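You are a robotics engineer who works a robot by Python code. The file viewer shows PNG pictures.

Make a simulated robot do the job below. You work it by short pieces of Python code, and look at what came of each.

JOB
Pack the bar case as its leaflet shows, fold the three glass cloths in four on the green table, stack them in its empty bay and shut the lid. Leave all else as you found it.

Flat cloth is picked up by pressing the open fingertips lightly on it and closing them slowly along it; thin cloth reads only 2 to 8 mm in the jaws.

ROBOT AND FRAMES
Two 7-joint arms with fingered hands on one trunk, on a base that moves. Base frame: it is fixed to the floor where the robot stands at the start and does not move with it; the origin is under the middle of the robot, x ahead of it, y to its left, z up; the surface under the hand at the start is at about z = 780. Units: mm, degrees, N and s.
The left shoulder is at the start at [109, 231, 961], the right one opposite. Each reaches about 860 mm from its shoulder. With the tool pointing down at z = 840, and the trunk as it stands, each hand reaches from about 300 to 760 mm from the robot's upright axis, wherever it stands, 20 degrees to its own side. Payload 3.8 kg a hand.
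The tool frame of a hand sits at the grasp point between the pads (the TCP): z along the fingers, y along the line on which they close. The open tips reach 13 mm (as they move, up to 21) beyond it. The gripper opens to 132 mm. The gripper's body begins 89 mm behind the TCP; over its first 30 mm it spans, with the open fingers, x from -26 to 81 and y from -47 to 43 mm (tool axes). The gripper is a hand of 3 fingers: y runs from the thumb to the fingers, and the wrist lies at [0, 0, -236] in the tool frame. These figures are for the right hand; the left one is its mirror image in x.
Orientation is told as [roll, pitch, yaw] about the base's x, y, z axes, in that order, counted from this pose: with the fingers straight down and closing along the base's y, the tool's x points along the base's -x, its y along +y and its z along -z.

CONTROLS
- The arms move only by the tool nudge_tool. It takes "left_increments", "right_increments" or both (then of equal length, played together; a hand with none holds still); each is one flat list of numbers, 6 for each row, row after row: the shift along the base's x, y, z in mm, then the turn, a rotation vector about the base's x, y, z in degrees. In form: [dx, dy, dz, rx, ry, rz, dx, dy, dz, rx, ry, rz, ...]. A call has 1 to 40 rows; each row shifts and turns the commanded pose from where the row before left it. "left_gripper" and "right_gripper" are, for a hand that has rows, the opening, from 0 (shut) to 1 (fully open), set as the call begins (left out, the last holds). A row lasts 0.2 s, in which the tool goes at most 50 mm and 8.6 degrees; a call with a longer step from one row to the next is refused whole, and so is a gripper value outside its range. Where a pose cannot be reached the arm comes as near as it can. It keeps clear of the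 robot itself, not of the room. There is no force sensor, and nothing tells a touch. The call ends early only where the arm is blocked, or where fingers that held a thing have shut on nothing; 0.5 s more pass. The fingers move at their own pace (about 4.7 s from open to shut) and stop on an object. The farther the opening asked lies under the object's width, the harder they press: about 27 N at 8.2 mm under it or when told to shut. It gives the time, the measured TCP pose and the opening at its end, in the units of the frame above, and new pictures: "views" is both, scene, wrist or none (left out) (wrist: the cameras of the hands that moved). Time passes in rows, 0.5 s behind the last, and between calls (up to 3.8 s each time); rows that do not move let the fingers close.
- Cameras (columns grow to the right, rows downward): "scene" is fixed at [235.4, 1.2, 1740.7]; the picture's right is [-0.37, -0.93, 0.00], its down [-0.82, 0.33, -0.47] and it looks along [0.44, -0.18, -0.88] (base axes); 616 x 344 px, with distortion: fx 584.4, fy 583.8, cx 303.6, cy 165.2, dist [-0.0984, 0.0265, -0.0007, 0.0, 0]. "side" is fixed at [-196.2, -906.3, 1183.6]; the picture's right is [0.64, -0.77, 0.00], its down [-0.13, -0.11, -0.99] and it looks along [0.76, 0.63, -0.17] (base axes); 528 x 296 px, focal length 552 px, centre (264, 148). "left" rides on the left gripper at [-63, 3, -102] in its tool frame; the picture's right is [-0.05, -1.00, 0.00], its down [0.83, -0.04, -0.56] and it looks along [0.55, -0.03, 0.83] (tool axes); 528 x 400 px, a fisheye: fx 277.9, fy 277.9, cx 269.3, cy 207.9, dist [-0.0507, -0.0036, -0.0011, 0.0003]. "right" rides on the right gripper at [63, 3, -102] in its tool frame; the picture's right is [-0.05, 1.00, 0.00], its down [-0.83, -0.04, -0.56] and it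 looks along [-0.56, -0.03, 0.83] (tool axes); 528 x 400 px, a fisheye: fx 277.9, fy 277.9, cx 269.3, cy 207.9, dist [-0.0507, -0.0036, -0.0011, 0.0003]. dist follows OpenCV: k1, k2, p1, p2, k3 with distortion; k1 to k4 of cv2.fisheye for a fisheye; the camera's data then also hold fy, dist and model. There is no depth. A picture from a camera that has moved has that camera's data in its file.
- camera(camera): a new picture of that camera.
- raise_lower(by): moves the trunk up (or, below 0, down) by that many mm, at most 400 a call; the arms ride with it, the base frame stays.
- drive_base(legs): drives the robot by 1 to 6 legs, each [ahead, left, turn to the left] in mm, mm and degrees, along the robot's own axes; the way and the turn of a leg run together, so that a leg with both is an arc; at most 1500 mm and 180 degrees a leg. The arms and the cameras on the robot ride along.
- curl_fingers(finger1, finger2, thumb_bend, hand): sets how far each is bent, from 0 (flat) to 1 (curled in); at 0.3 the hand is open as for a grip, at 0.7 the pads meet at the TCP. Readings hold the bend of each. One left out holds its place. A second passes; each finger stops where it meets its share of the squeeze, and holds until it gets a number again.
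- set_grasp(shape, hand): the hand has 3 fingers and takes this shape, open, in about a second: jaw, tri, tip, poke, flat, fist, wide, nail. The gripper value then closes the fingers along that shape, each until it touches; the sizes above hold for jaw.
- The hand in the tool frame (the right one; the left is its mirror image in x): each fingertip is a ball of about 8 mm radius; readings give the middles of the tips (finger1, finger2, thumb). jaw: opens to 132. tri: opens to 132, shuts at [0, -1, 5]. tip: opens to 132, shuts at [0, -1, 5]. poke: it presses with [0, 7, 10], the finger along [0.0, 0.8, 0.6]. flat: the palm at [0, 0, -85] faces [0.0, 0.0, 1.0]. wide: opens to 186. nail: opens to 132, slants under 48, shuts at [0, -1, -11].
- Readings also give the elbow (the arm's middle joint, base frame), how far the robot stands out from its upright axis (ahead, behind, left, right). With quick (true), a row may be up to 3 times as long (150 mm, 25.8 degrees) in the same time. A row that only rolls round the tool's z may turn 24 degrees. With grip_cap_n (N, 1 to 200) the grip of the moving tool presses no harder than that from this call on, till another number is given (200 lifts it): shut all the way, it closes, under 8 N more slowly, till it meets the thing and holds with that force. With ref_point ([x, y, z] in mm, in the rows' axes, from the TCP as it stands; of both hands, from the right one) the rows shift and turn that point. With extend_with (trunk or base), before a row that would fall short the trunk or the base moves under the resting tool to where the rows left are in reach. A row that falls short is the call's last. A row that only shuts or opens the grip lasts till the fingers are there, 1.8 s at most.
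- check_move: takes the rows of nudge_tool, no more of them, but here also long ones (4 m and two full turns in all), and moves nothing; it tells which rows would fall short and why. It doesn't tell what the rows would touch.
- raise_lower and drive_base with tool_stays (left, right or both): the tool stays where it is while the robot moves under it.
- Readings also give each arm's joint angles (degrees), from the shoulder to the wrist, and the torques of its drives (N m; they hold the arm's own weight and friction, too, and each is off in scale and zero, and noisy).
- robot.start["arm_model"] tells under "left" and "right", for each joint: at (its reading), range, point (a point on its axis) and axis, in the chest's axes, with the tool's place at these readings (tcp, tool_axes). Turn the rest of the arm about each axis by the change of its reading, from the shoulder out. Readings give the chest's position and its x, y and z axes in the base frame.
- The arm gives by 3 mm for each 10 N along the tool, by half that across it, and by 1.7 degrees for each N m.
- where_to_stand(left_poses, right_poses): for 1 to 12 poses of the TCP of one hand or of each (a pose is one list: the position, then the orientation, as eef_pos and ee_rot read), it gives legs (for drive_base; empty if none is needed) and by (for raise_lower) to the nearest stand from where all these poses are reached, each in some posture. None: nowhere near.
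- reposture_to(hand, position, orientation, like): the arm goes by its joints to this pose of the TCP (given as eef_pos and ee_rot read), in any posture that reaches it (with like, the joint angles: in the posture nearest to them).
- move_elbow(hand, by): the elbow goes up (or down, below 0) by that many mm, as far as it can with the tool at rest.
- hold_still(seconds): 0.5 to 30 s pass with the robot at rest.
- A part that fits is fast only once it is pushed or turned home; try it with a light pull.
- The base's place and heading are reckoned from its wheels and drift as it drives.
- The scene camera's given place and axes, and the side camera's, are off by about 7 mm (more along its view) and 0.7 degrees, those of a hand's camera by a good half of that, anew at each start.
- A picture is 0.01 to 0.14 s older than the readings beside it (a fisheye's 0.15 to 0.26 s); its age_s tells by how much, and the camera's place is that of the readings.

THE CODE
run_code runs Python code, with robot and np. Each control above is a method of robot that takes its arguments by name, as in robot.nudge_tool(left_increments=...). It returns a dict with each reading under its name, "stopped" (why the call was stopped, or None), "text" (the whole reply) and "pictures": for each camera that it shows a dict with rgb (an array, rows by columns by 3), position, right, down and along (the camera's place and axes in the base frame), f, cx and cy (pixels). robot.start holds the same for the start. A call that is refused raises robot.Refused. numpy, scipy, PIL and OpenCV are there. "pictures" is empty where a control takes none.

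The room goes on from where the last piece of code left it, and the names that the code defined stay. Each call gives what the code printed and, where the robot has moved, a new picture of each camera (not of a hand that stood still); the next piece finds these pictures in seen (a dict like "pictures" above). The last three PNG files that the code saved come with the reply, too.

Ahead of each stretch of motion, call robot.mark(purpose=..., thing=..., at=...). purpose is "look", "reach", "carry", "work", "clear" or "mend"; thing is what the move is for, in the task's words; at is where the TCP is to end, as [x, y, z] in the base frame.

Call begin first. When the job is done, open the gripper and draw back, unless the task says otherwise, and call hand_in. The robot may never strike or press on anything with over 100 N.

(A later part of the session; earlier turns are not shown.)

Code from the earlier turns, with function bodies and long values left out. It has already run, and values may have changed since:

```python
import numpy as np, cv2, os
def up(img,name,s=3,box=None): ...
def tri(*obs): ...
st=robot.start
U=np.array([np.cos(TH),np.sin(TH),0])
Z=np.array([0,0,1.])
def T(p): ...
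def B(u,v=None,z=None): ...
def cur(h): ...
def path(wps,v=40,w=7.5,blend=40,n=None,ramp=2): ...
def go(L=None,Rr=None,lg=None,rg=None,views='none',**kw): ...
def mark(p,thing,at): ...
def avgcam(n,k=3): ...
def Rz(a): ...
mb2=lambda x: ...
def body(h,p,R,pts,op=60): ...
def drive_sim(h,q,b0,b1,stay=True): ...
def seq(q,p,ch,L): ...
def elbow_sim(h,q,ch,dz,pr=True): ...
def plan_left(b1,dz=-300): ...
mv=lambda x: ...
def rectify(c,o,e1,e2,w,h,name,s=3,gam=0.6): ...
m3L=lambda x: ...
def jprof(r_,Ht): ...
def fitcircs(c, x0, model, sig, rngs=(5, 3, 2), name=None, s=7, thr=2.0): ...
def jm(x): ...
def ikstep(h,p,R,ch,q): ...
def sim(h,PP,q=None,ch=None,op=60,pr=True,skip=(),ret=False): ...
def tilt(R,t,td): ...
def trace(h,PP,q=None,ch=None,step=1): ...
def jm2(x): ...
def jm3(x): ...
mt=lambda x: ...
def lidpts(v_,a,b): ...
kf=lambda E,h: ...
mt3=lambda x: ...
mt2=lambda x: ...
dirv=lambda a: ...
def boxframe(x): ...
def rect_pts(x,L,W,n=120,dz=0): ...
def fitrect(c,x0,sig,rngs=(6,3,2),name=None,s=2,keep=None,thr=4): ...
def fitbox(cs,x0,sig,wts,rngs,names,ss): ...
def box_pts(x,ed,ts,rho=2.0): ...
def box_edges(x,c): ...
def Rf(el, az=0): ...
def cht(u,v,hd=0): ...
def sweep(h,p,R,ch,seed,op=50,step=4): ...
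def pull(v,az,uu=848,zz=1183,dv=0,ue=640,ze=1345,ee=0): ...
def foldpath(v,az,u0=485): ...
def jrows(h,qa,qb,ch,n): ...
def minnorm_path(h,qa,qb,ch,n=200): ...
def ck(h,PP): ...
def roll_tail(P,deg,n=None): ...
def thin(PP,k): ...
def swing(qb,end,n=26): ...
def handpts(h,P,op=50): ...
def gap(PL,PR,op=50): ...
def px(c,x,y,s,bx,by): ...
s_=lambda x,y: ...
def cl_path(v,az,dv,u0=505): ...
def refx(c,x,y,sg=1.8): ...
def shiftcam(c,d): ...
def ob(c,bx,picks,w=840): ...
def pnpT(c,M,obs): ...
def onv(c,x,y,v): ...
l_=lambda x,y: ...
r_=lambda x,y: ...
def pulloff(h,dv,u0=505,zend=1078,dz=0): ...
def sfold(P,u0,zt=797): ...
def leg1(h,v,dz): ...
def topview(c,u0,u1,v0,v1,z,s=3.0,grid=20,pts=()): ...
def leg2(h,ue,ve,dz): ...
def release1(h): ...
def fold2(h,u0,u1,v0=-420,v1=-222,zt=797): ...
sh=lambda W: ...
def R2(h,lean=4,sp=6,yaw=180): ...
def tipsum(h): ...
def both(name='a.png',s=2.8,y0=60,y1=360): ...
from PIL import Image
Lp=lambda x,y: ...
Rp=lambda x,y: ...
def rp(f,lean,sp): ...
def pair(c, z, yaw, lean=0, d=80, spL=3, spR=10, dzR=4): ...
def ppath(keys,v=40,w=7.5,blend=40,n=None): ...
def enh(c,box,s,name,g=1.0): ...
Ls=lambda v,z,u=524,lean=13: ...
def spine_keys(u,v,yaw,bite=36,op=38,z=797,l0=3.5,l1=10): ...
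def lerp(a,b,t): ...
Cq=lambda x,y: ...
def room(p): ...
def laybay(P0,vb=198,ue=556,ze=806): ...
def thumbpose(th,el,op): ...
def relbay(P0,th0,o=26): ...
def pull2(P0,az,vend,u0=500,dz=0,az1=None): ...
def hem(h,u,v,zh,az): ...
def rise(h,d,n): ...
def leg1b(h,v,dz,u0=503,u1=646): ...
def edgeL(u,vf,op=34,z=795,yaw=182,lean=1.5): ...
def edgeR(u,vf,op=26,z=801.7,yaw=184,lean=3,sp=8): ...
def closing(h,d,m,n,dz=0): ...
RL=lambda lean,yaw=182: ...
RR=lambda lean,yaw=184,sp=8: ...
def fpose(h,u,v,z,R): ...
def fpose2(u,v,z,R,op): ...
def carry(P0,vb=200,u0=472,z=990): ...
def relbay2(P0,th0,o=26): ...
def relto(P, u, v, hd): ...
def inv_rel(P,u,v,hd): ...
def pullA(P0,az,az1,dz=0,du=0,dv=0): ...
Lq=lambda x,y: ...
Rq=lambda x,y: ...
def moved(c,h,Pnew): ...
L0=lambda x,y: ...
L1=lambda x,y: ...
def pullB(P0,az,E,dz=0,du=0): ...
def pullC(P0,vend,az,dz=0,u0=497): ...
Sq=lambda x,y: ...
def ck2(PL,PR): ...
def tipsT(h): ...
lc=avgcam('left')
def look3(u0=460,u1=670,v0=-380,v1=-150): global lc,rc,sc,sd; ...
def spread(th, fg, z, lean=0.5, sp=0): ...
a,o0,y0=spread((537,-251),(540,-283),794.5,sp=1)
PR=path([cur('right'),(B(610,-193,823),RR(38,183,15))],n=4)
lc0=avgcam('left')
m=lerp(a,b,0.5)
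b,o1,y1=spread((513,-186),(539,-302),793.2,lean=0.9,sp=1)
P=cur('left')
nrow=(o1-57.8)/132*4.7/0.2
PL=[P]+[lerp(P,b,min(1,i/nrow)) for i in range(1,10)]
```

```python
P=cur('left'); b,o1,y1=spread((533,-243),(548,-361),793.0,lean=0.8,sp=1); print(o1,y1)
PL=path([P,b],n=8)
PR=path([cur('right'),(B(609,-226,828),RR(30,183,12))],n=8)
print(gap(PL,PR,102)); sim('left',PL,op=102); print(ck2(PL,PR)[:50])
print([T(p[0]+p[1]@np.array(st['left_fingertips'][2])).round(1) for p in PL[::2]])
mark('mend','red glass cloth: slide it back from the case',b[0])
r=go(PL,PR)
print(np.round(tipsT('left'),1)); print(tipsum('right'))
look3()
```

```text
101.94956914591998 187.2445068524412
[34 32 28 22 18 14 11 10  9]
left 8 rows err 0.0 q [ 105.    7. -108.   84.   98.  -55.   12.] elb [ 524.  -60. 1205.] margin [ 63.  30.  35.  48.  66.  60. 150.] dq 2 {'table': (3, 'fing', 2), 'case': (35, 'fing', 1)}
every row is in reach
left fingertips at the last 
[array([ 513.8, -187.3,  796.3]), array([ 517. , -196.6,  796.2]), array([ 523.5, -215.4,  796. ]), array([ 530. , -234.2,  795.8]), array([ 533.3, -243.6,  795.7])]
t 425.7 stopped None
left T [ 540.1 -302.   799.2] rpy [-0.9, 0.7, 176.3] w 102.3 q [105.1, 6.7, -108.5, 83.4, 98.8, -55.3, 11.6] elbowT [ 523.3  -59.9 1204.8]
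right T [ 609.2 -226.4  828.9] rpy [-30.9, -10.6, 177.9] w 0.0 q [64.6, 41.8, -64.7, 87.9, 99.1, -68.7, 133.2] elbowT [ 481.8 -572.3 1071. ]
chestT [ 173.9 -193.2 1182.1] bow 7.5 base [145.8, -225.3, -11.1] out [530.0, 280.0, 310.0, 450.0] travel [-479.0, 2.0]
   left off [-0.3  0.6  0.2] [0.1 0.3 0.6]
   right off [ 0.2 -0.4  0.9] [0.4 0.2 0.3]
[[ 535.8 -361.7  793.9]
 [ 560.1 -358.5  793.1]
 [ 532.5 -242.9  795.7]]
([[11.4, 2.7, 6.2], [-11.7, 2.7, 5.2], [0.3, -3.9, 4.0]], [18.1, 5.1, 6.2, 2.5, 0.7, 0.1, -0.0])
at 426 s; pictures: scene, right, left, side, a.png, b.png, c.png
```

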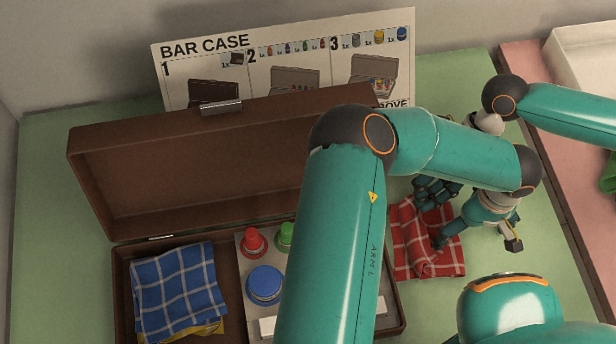

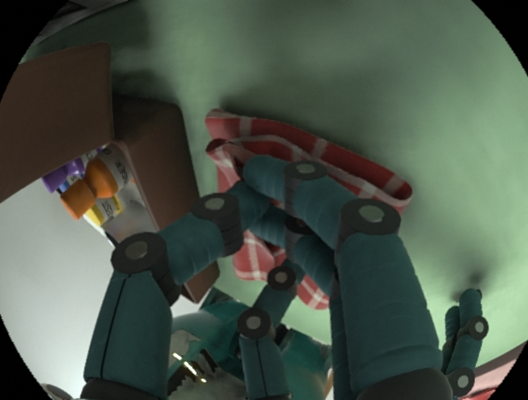

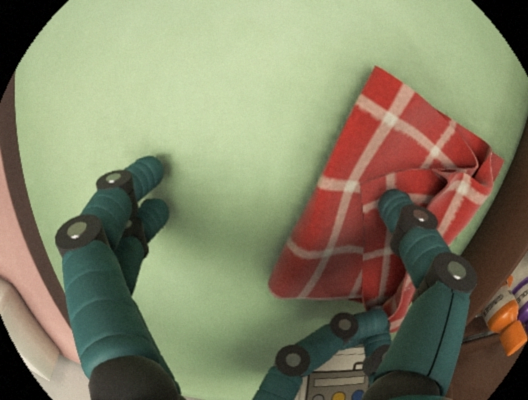

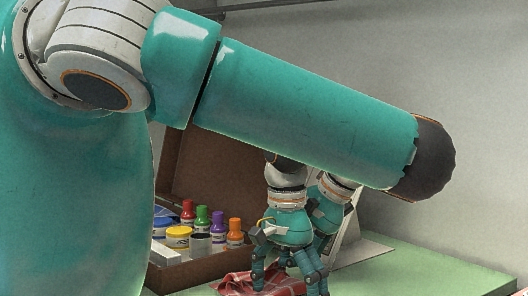

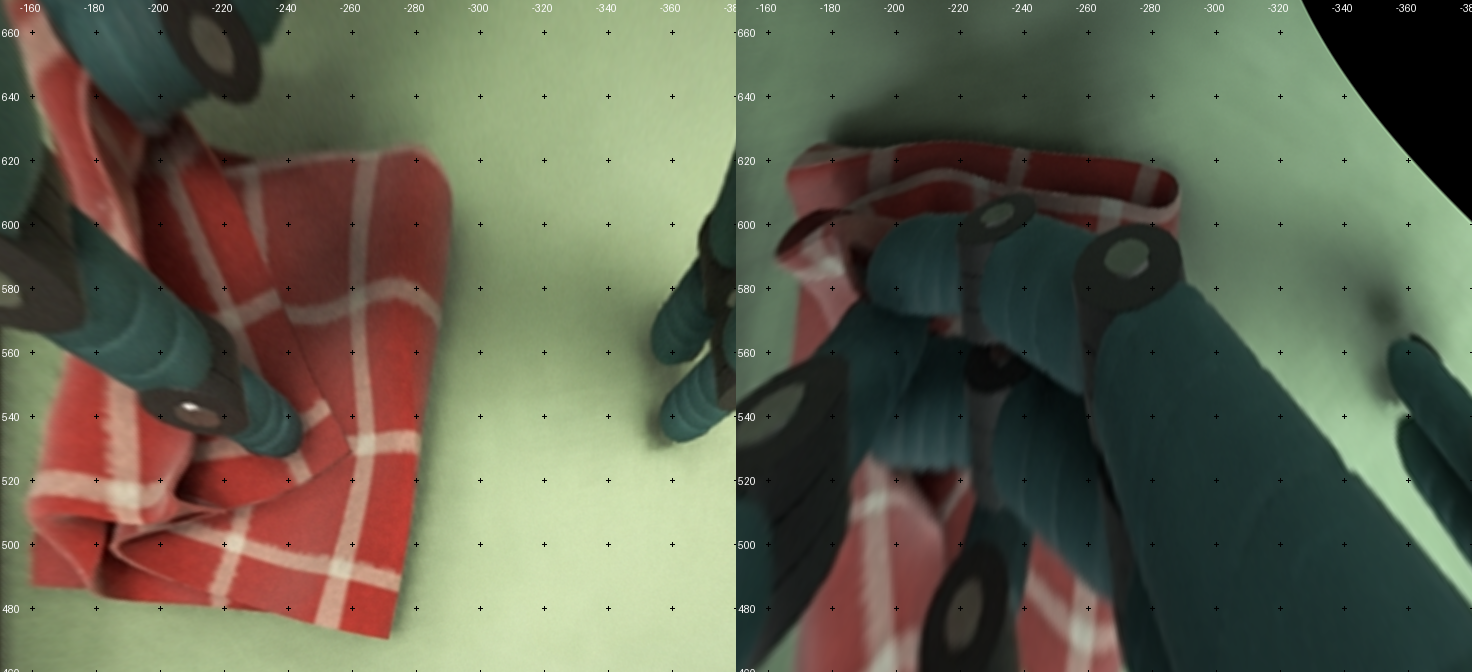

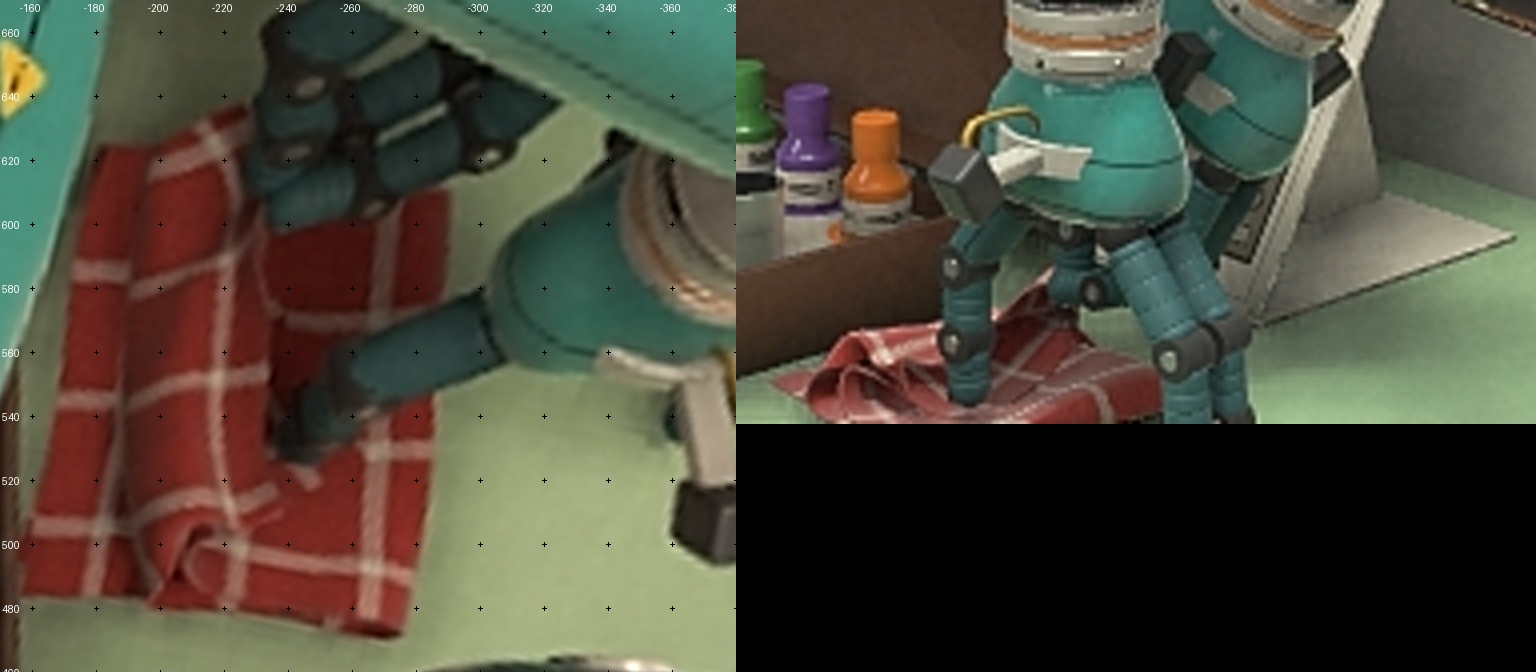

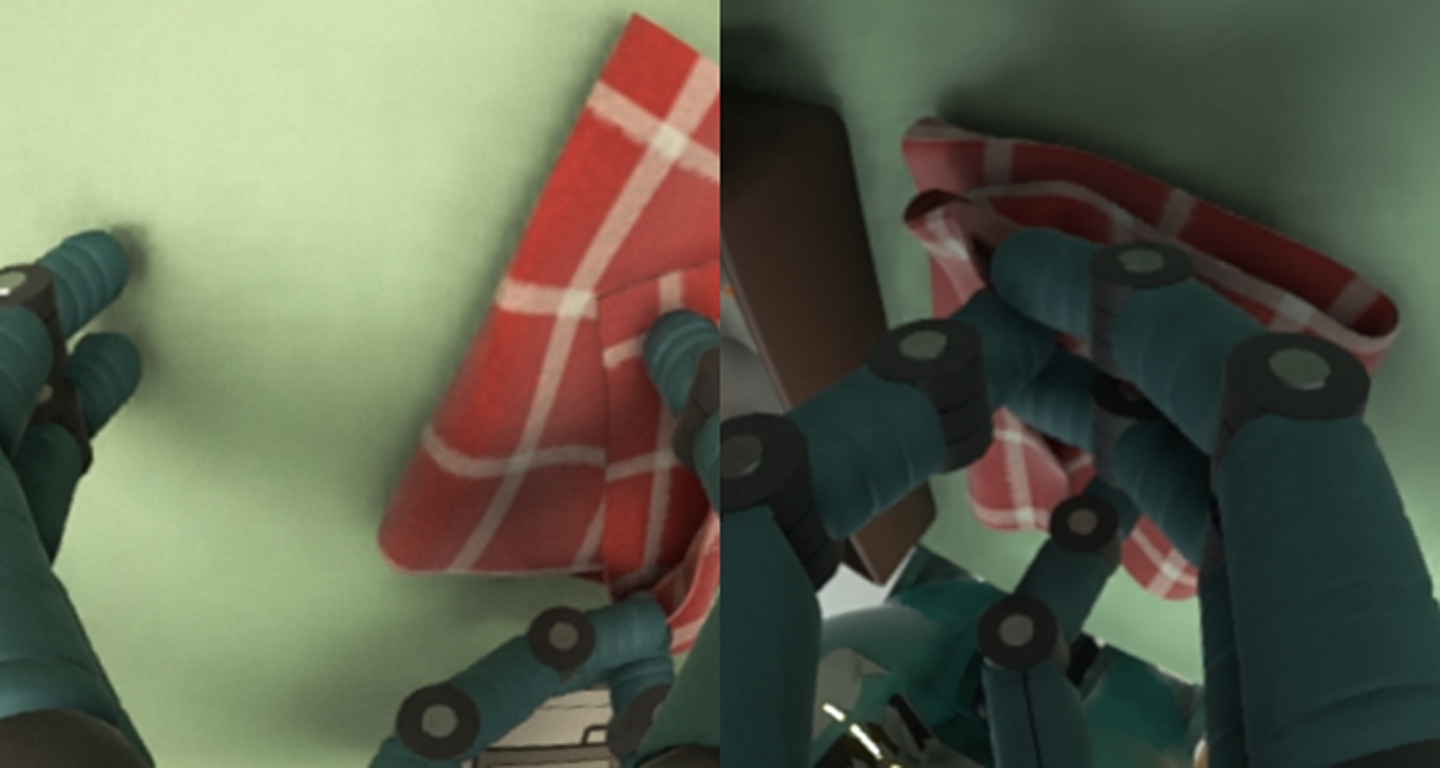

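```python
P=cur('left')
WL=[P,(P[0]+Z*22-U*3,RL(3,186)),(B(520,-280,858),RL(8,184)),(B(512,-262,878),RL(10,182))]
PL=path(WL,n=9,blend=15)
PRa=path([cur('right'),(B(610,-232,860),RR(22,183,14)),(B(608,-238,888),RR(15,183,15))],n=7)
PR=[PRa[0]]*2+PRa
print(gap(PL,PR,70)); sim('left',PL,op=70); sim('right',PR,op=0); print(ck2(PL,PR)[:50])
```

```text
[ 9 11 10 13 18 24 29 33 35 37]
left 9 rows err 0.0 q [ 114.   12. -104.   94.  106.  -66.    9.] elb [ 519.  -49. 1268.] margin [ 56.  30.  39.  50.  58.  49. 161.] dq 2 {'table': (8, 'fing', 1)}
right 9 rows err 0.0 q [ 77.  41. -68.  89.  99. -82. 146.] elb [ 512. -546. 1128.] margin [93. 64. 79. 55. 65. 33. 26.] dq 3 {'table': (29, 'fing', 2), 'leaf': (39, 'cam', 1)}
every row is in reach
left fingertips at the last
at 430 s; pictures: scene, side
```

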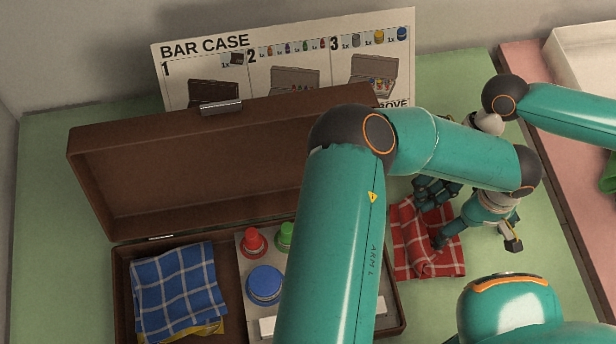

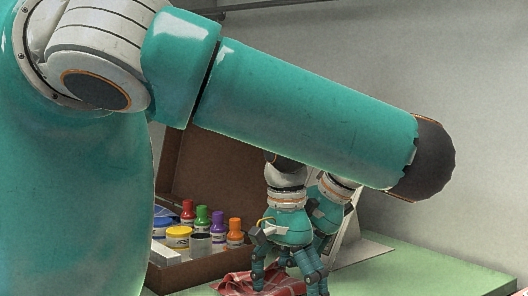

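```python
mark('mend','red glass cloth: raise the top half',PR[-1][0])
r=go(PL,PR,lg=0.45)
print(np.round(tipsT('left'),1)); print(tipsum('right'))
look3()
```

```text
t 432.0 stopped None
left T [ 511.8 -261.9  877.2] rpy [-10.0, 0.3, 170.2] w 58.4 q [114.6, 12.2, -104.4, 94.8, 105.6, -66.4, 9.3] elbowT [ 520.3  -49.3 1268.1]
right T [ 608.3 -238.   887.7] rpy [-15.2, -14.5, 175.1] w 0.0 q [77.6, 40.7, -68.9, 89.3, 99.7, -82.1, 146.8] elbowT [ 513.1 -545.3 1130.1]
chestT [ 174.3 -193.2 1181.8] bow 7.6 base [145.8, -225.3, -11.1] out [540.0, 280.0, 310.0, 420.0] travel [-479.0, 2.0]
   left off [-0.2  0.1 -0.8] [-0.1 -0.3 -0.3]
   right off [ 0.3 -0.  -0.3] [-0.3  0.  -0.3]
[[ 501.3 -297.7  865.5]
 [ 524.3 -298.7  865.9]
 [ 510.7 -223.5  879.8]]
([[11.4, 2.7, 6.2], [-11.7, 2.7, 5.2], [0.3, -3.9, 4.0]], [19.3, 4.4, 6.4, 1.2, 0.4, 0.1, -0.0])
at 432 s; pictures: scene, right, left, side, a.png, b.png, c.png
```

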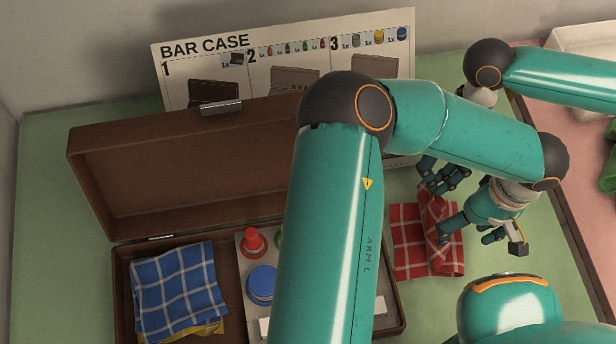

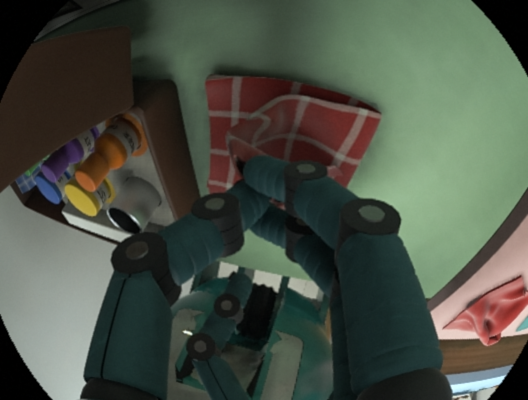

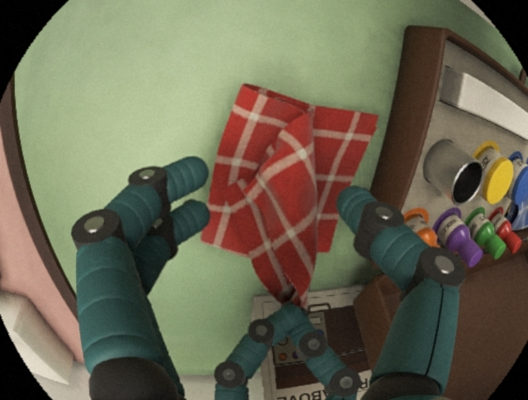

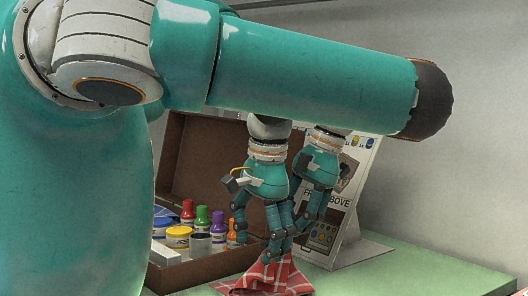

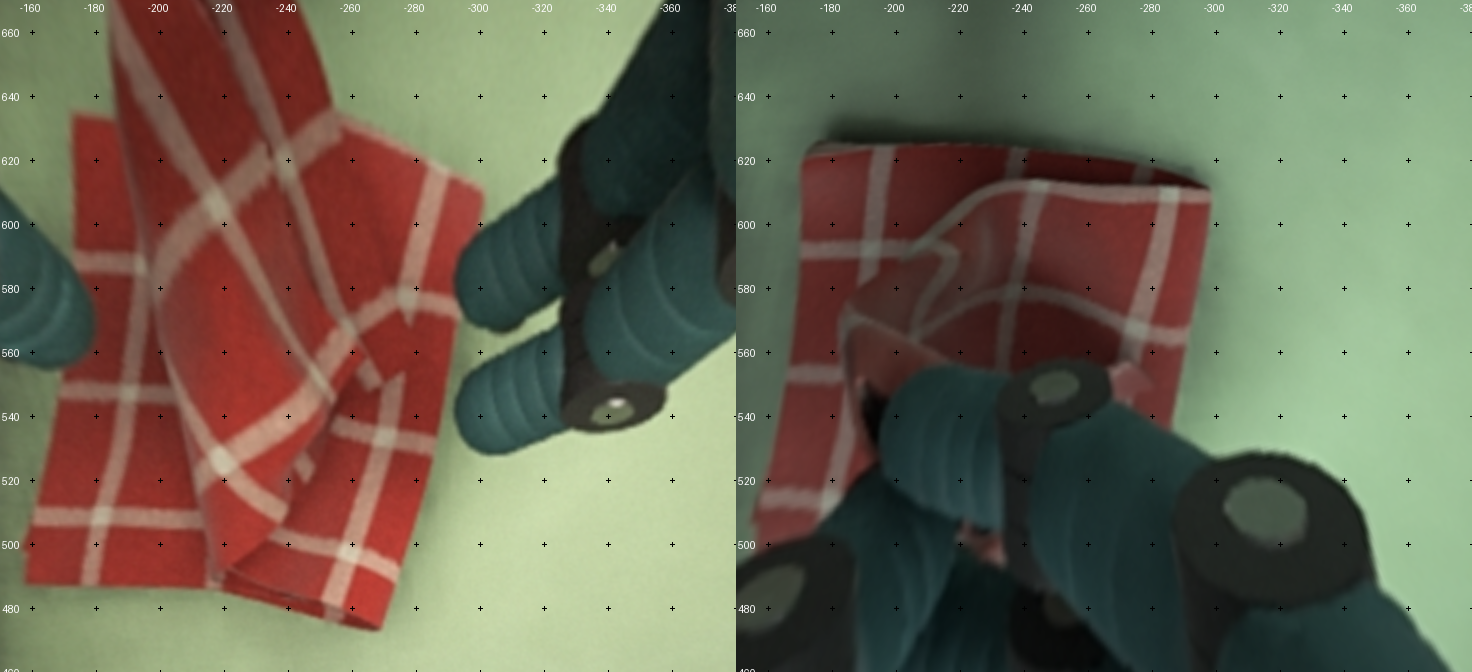

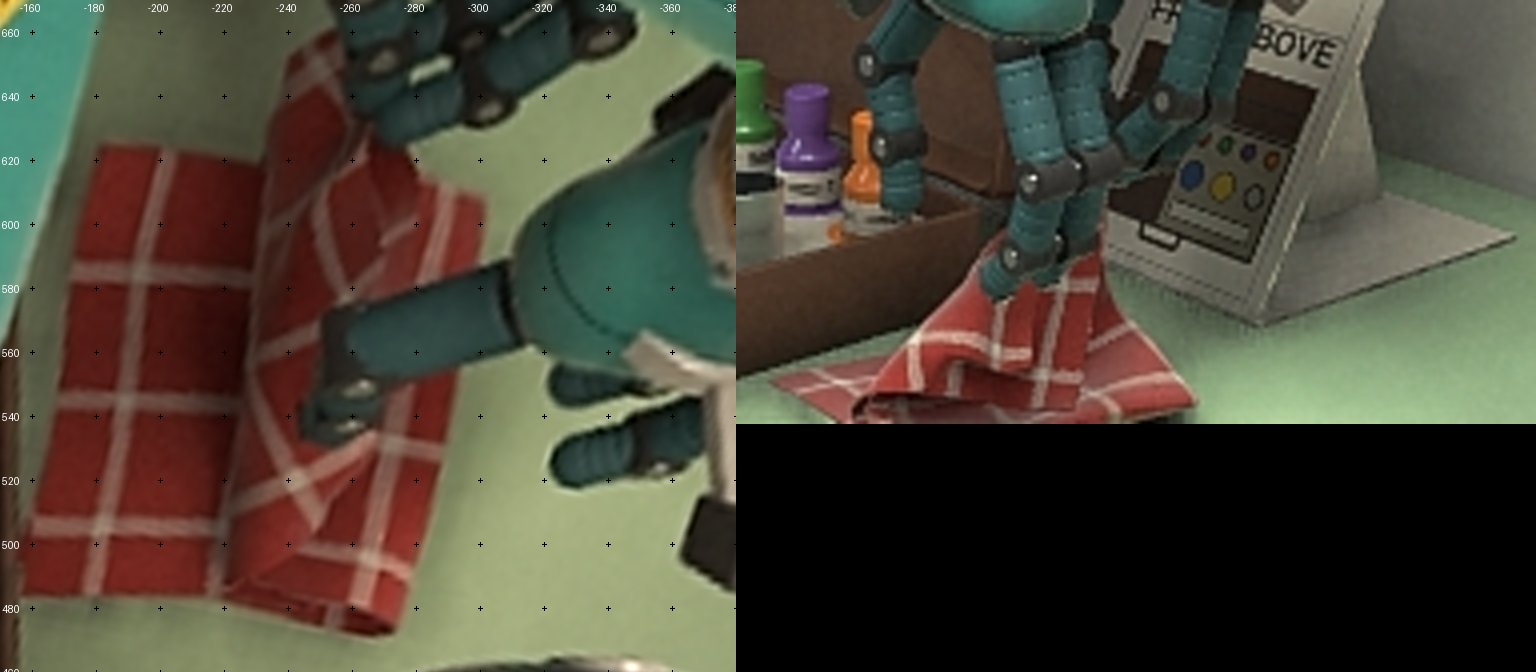

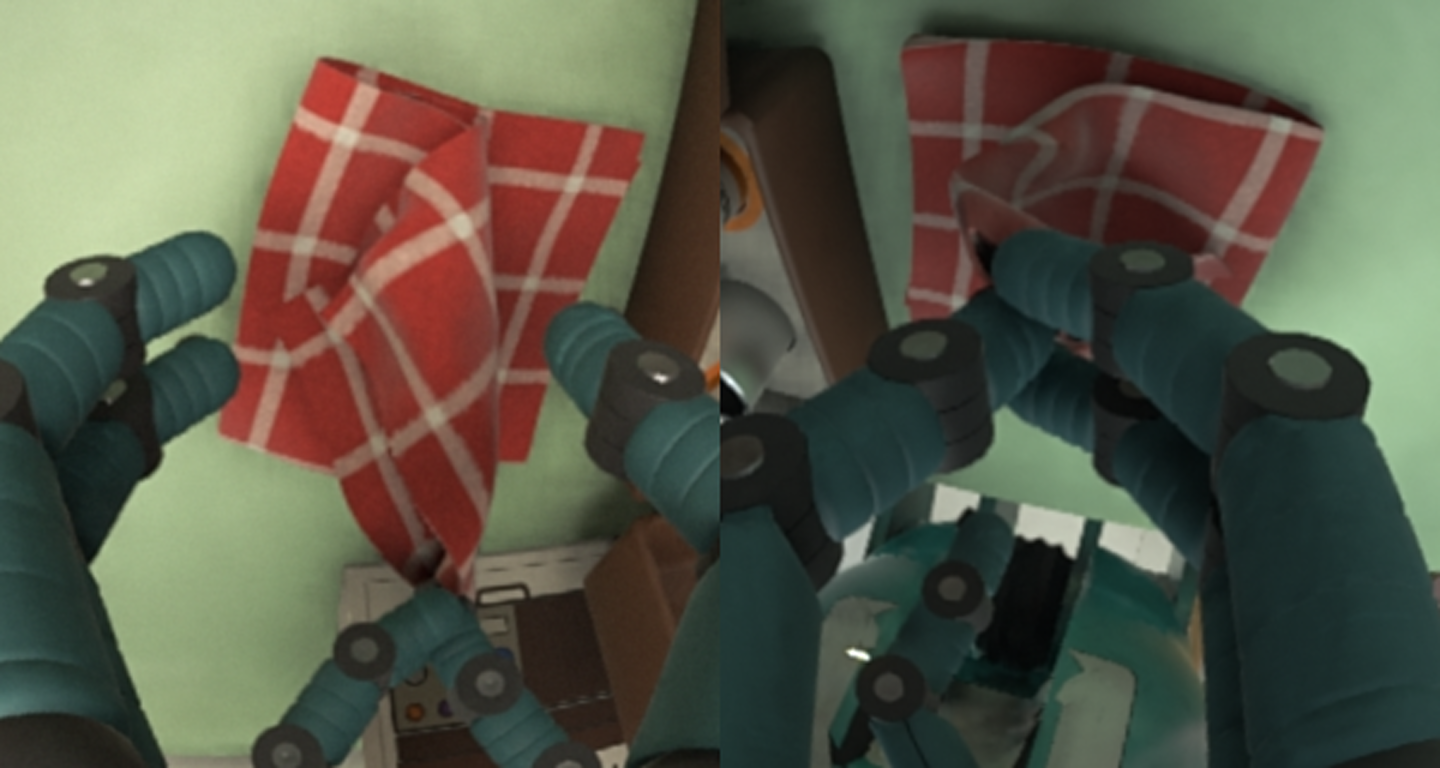

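```python
lc=avgcam('left',6); sd=avgcam('side',8); sc=avgcam('scene',6); rc=avgcam('right',6)
up(lc['rgb'],'a.png',8,(195,75,345,245)); up(sd['rgb'],'b.png',13,(210,236,325,296)); up(sc['rgb'],'c.png',11,(385,180,480,285))
```

```text
at 432 s; pictures: a.png, b.png, c.png
```

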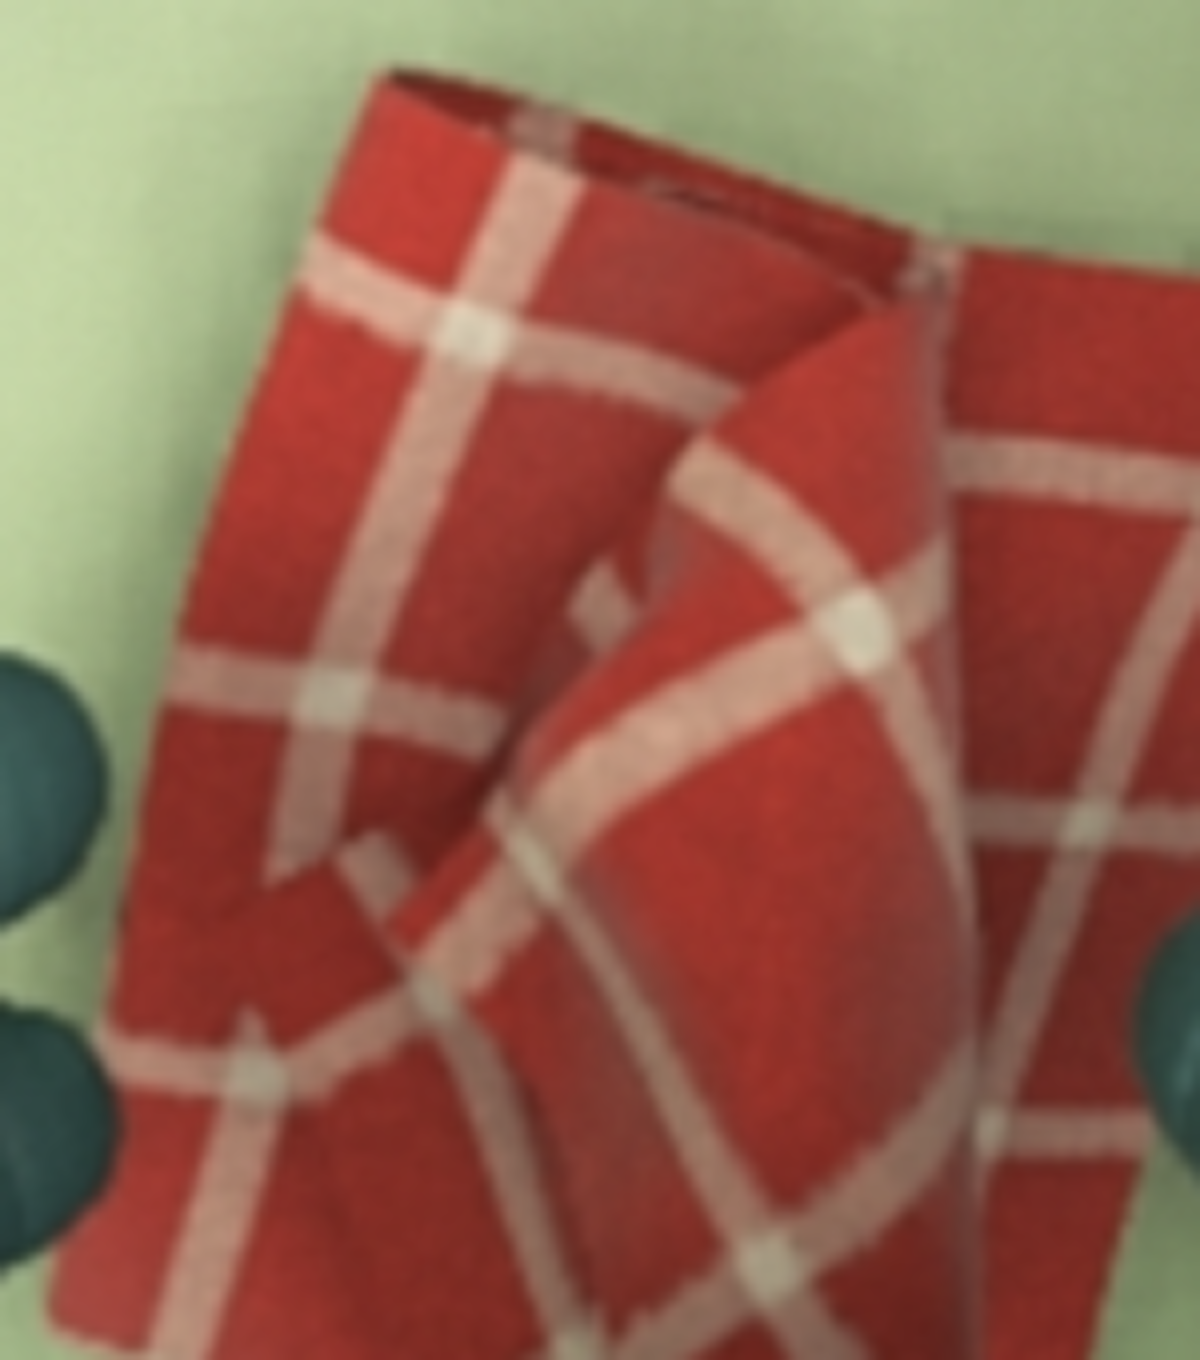

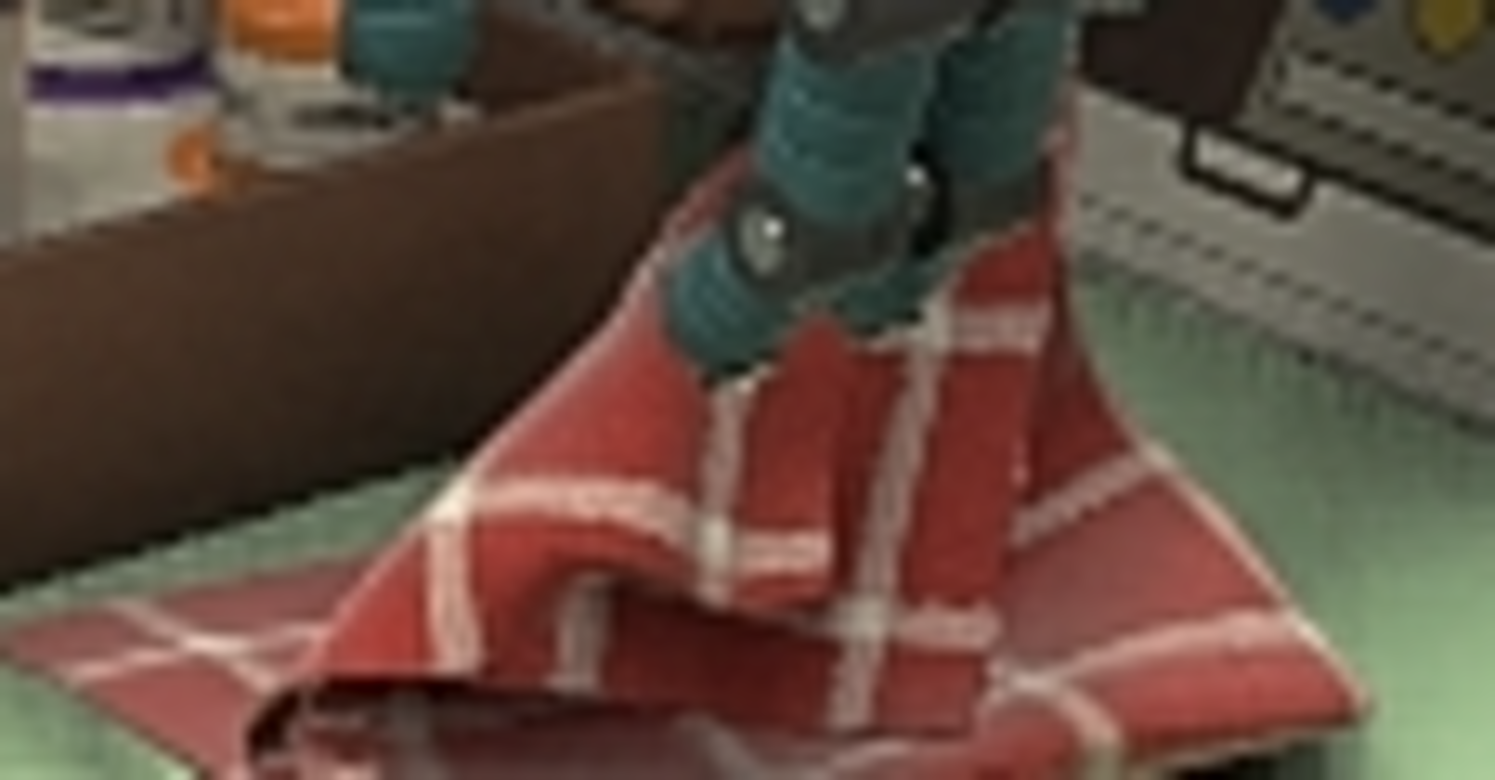

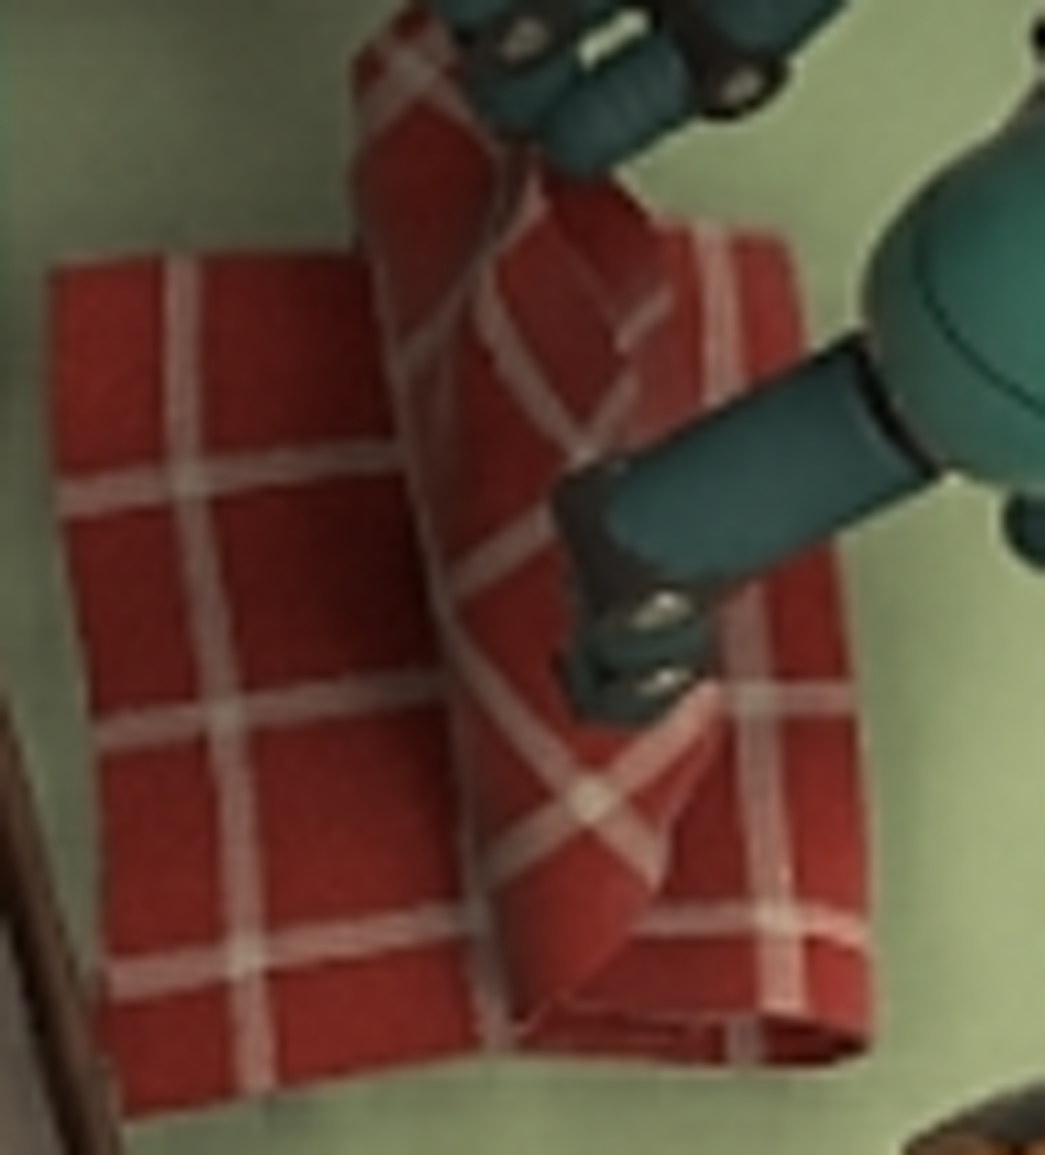

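```python
pp={'outer corner':((215,925),(975,730)),'outer7 edge':((365,840),(850,725)),'outer 7x1':((432,1000),(868,618)),'outer6 edge':((590,585),(578,685)),'outer 7x2':((585,1340),(930,335)),
'inner corner':((385,925),(828,600)),'inner 7x1':((530,865),(715,545)),'inner6 edge':((685,455),(455,668)),'inner 6x1':((858,630),(450,505)),'strand 4x2':((330,697),(870,790)),'strand 4x3':((255,1078),(1035,683))}
for k,(a,b) in pp.items():
    X,e_=tri(px(lc,*a,8,195,75),px(sd,*b,13,210,236)); print(k,T(X).round(0),e_)
```

```text
outer corner [ 553. -282.  795.] [0.3, 0.3]
outer7 edge [ 545. -267.  793.] [0.0, 0.0]
outer 7x1 [ 555. -261.  803.] [1.5, 1.5]
outer6 edge [ 515. -249.  800.] [0.5, 0.5]
outer 7x2 [ 572. -251.  834.] [0.1, 0.1]
inner corner [ 543. -267.  811.] [1.0, 1.0]
inner 7x1 [ 533. -256.  817.] [1.1, 1.1]
inner6 edge [ 501. -243.  804.] [1.1, 1.1]
inner 6x1 [ 510. -231.  820.] [1.4, 1.4]
strand 4x2 [ 538. -273.  786.] [4.8, 4.8]
strand 4x3 [ 568. -277.  796.] [0.9, 0.9]
at 432 s; pictures: none, as the robot has not moved
```

```python
WR=[cur('right'),(B(600,-265,920),RR(12,183,14)),(B(570,-330,923),RR(8,183,12)),(B(543,-376,916),RR(5,183,10)),(B(541,-396,895),RR(4,183,10)),(B(580,-412,866),RR(3,183,13)),(B(612,-408,848),RR(3,183,16))]
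PR=path(WR,n=18,blend=20)
PL=path([cur('left'),(B(478,-235,892),RL(6,178)),(B(462,-250,895),RL(4,175))],n=8)
print(gap(PL,PR,58)); sim('left',PL,op=58); sim('right',PR,op=0); print(ck2(PL,PR)[:50])
N_=B(476,-265,790);F_=B(614,-293,790)
print([(round(np.linalg.norm(p[0]-Z*4-N_)),round(np.linalg.norm(p[0]-Z*4-F_))) for p in PR])
```

```text
[ 38  38  39  45  54  63  66  65  64  64  59  59  66  79  95 111 127 138 143]
left 8 rows err 0.0 q [ 117.   18. -103.  111.  100.  -60.   15.] elb [ 520.  -23. 1294.] margin [ 53.  36.  43.  33.  59.  49. 157.] dq 3 {}
right 18 rows err 0.0 q [ 73.  56. -73.  91.  96. -87. 136.] elb [ 472. -623. 1141.] margin [91. 64. 74. 27. 63. 28. 19.] dq 6 {}
every row is in reach
left fingertips at the last 
[(164, 109), (165, 111), (168, 116), (173, 124), (174, 128), (171, 130), (171, 133), (171, 138), (172, 144), (173, 151), (176, 158), (177, 162), (178, 160), (182, 154), (188, 147), (193, 141), (199, 134), (203, 129), (205, 127)]
at 432 s; pictures: scene, side
```

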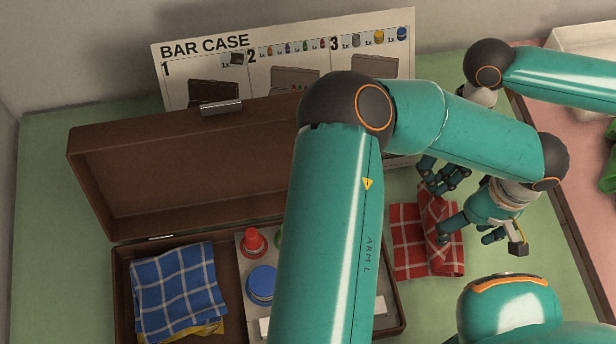

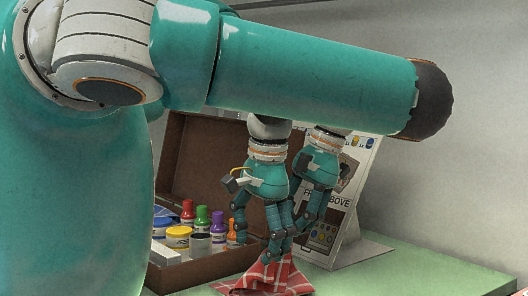

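```python
PR=path(WR[:4],n=11,blend=20)
PL=path([cur('left'),(B(476,-250,890),RL(5,176))],n=6)
print(gap(PL,PR,58))
mark('mend','red glass cloth: swing the top half back',PR[-1][0])
r=go(PL,PR); print(tipsum('right'))
look3(440,650,-430,-140)
```

```text
[38 38 40 46 54 61 56 51 50 47 43 42]
t 434.6 stopped None
left T [ 475.9 -249.8  890.2] rpy [-5.1, -0.3, 164.5] w 58.4 q [115.9, 17.7, -102.8, 107.7, 101.0, -61.5, 12.4] elbowT [ 522.2  -23.3 1286. ]
right T [ 543.  -376.3  916.4] rpy [-5.1, -10.0, 172.4] w 0.0 q [74.1, 65.2, -67.4, 117.4, 96.2, -85.4, 153.7] elbowT [ 447.  -658.  1174.1]
chestT [ 174.3 -193.2 1181.8] bow 7.6 base [145.8, -225.3, -11.1] out [460.0, 280.0, 310.0, 530.0] travel [-479.0, 2.0]
   left off [-0.1  0.2  0.2] [ 0.2  0.3 -0. ]
   right off [ 0.  -0.3  0.4] [0. 0. 0.]
([[11.4, 2.7, 6.2], [-11.7, 2.7, 5.2], [0.4, -4.1, 5.2]], [15.4, 5.4, 5.9, 0.4, 0.3, -0.0, -0.0])
at 435 s; pictures: scene, right, left, side, a.png, b.png, c.png
```

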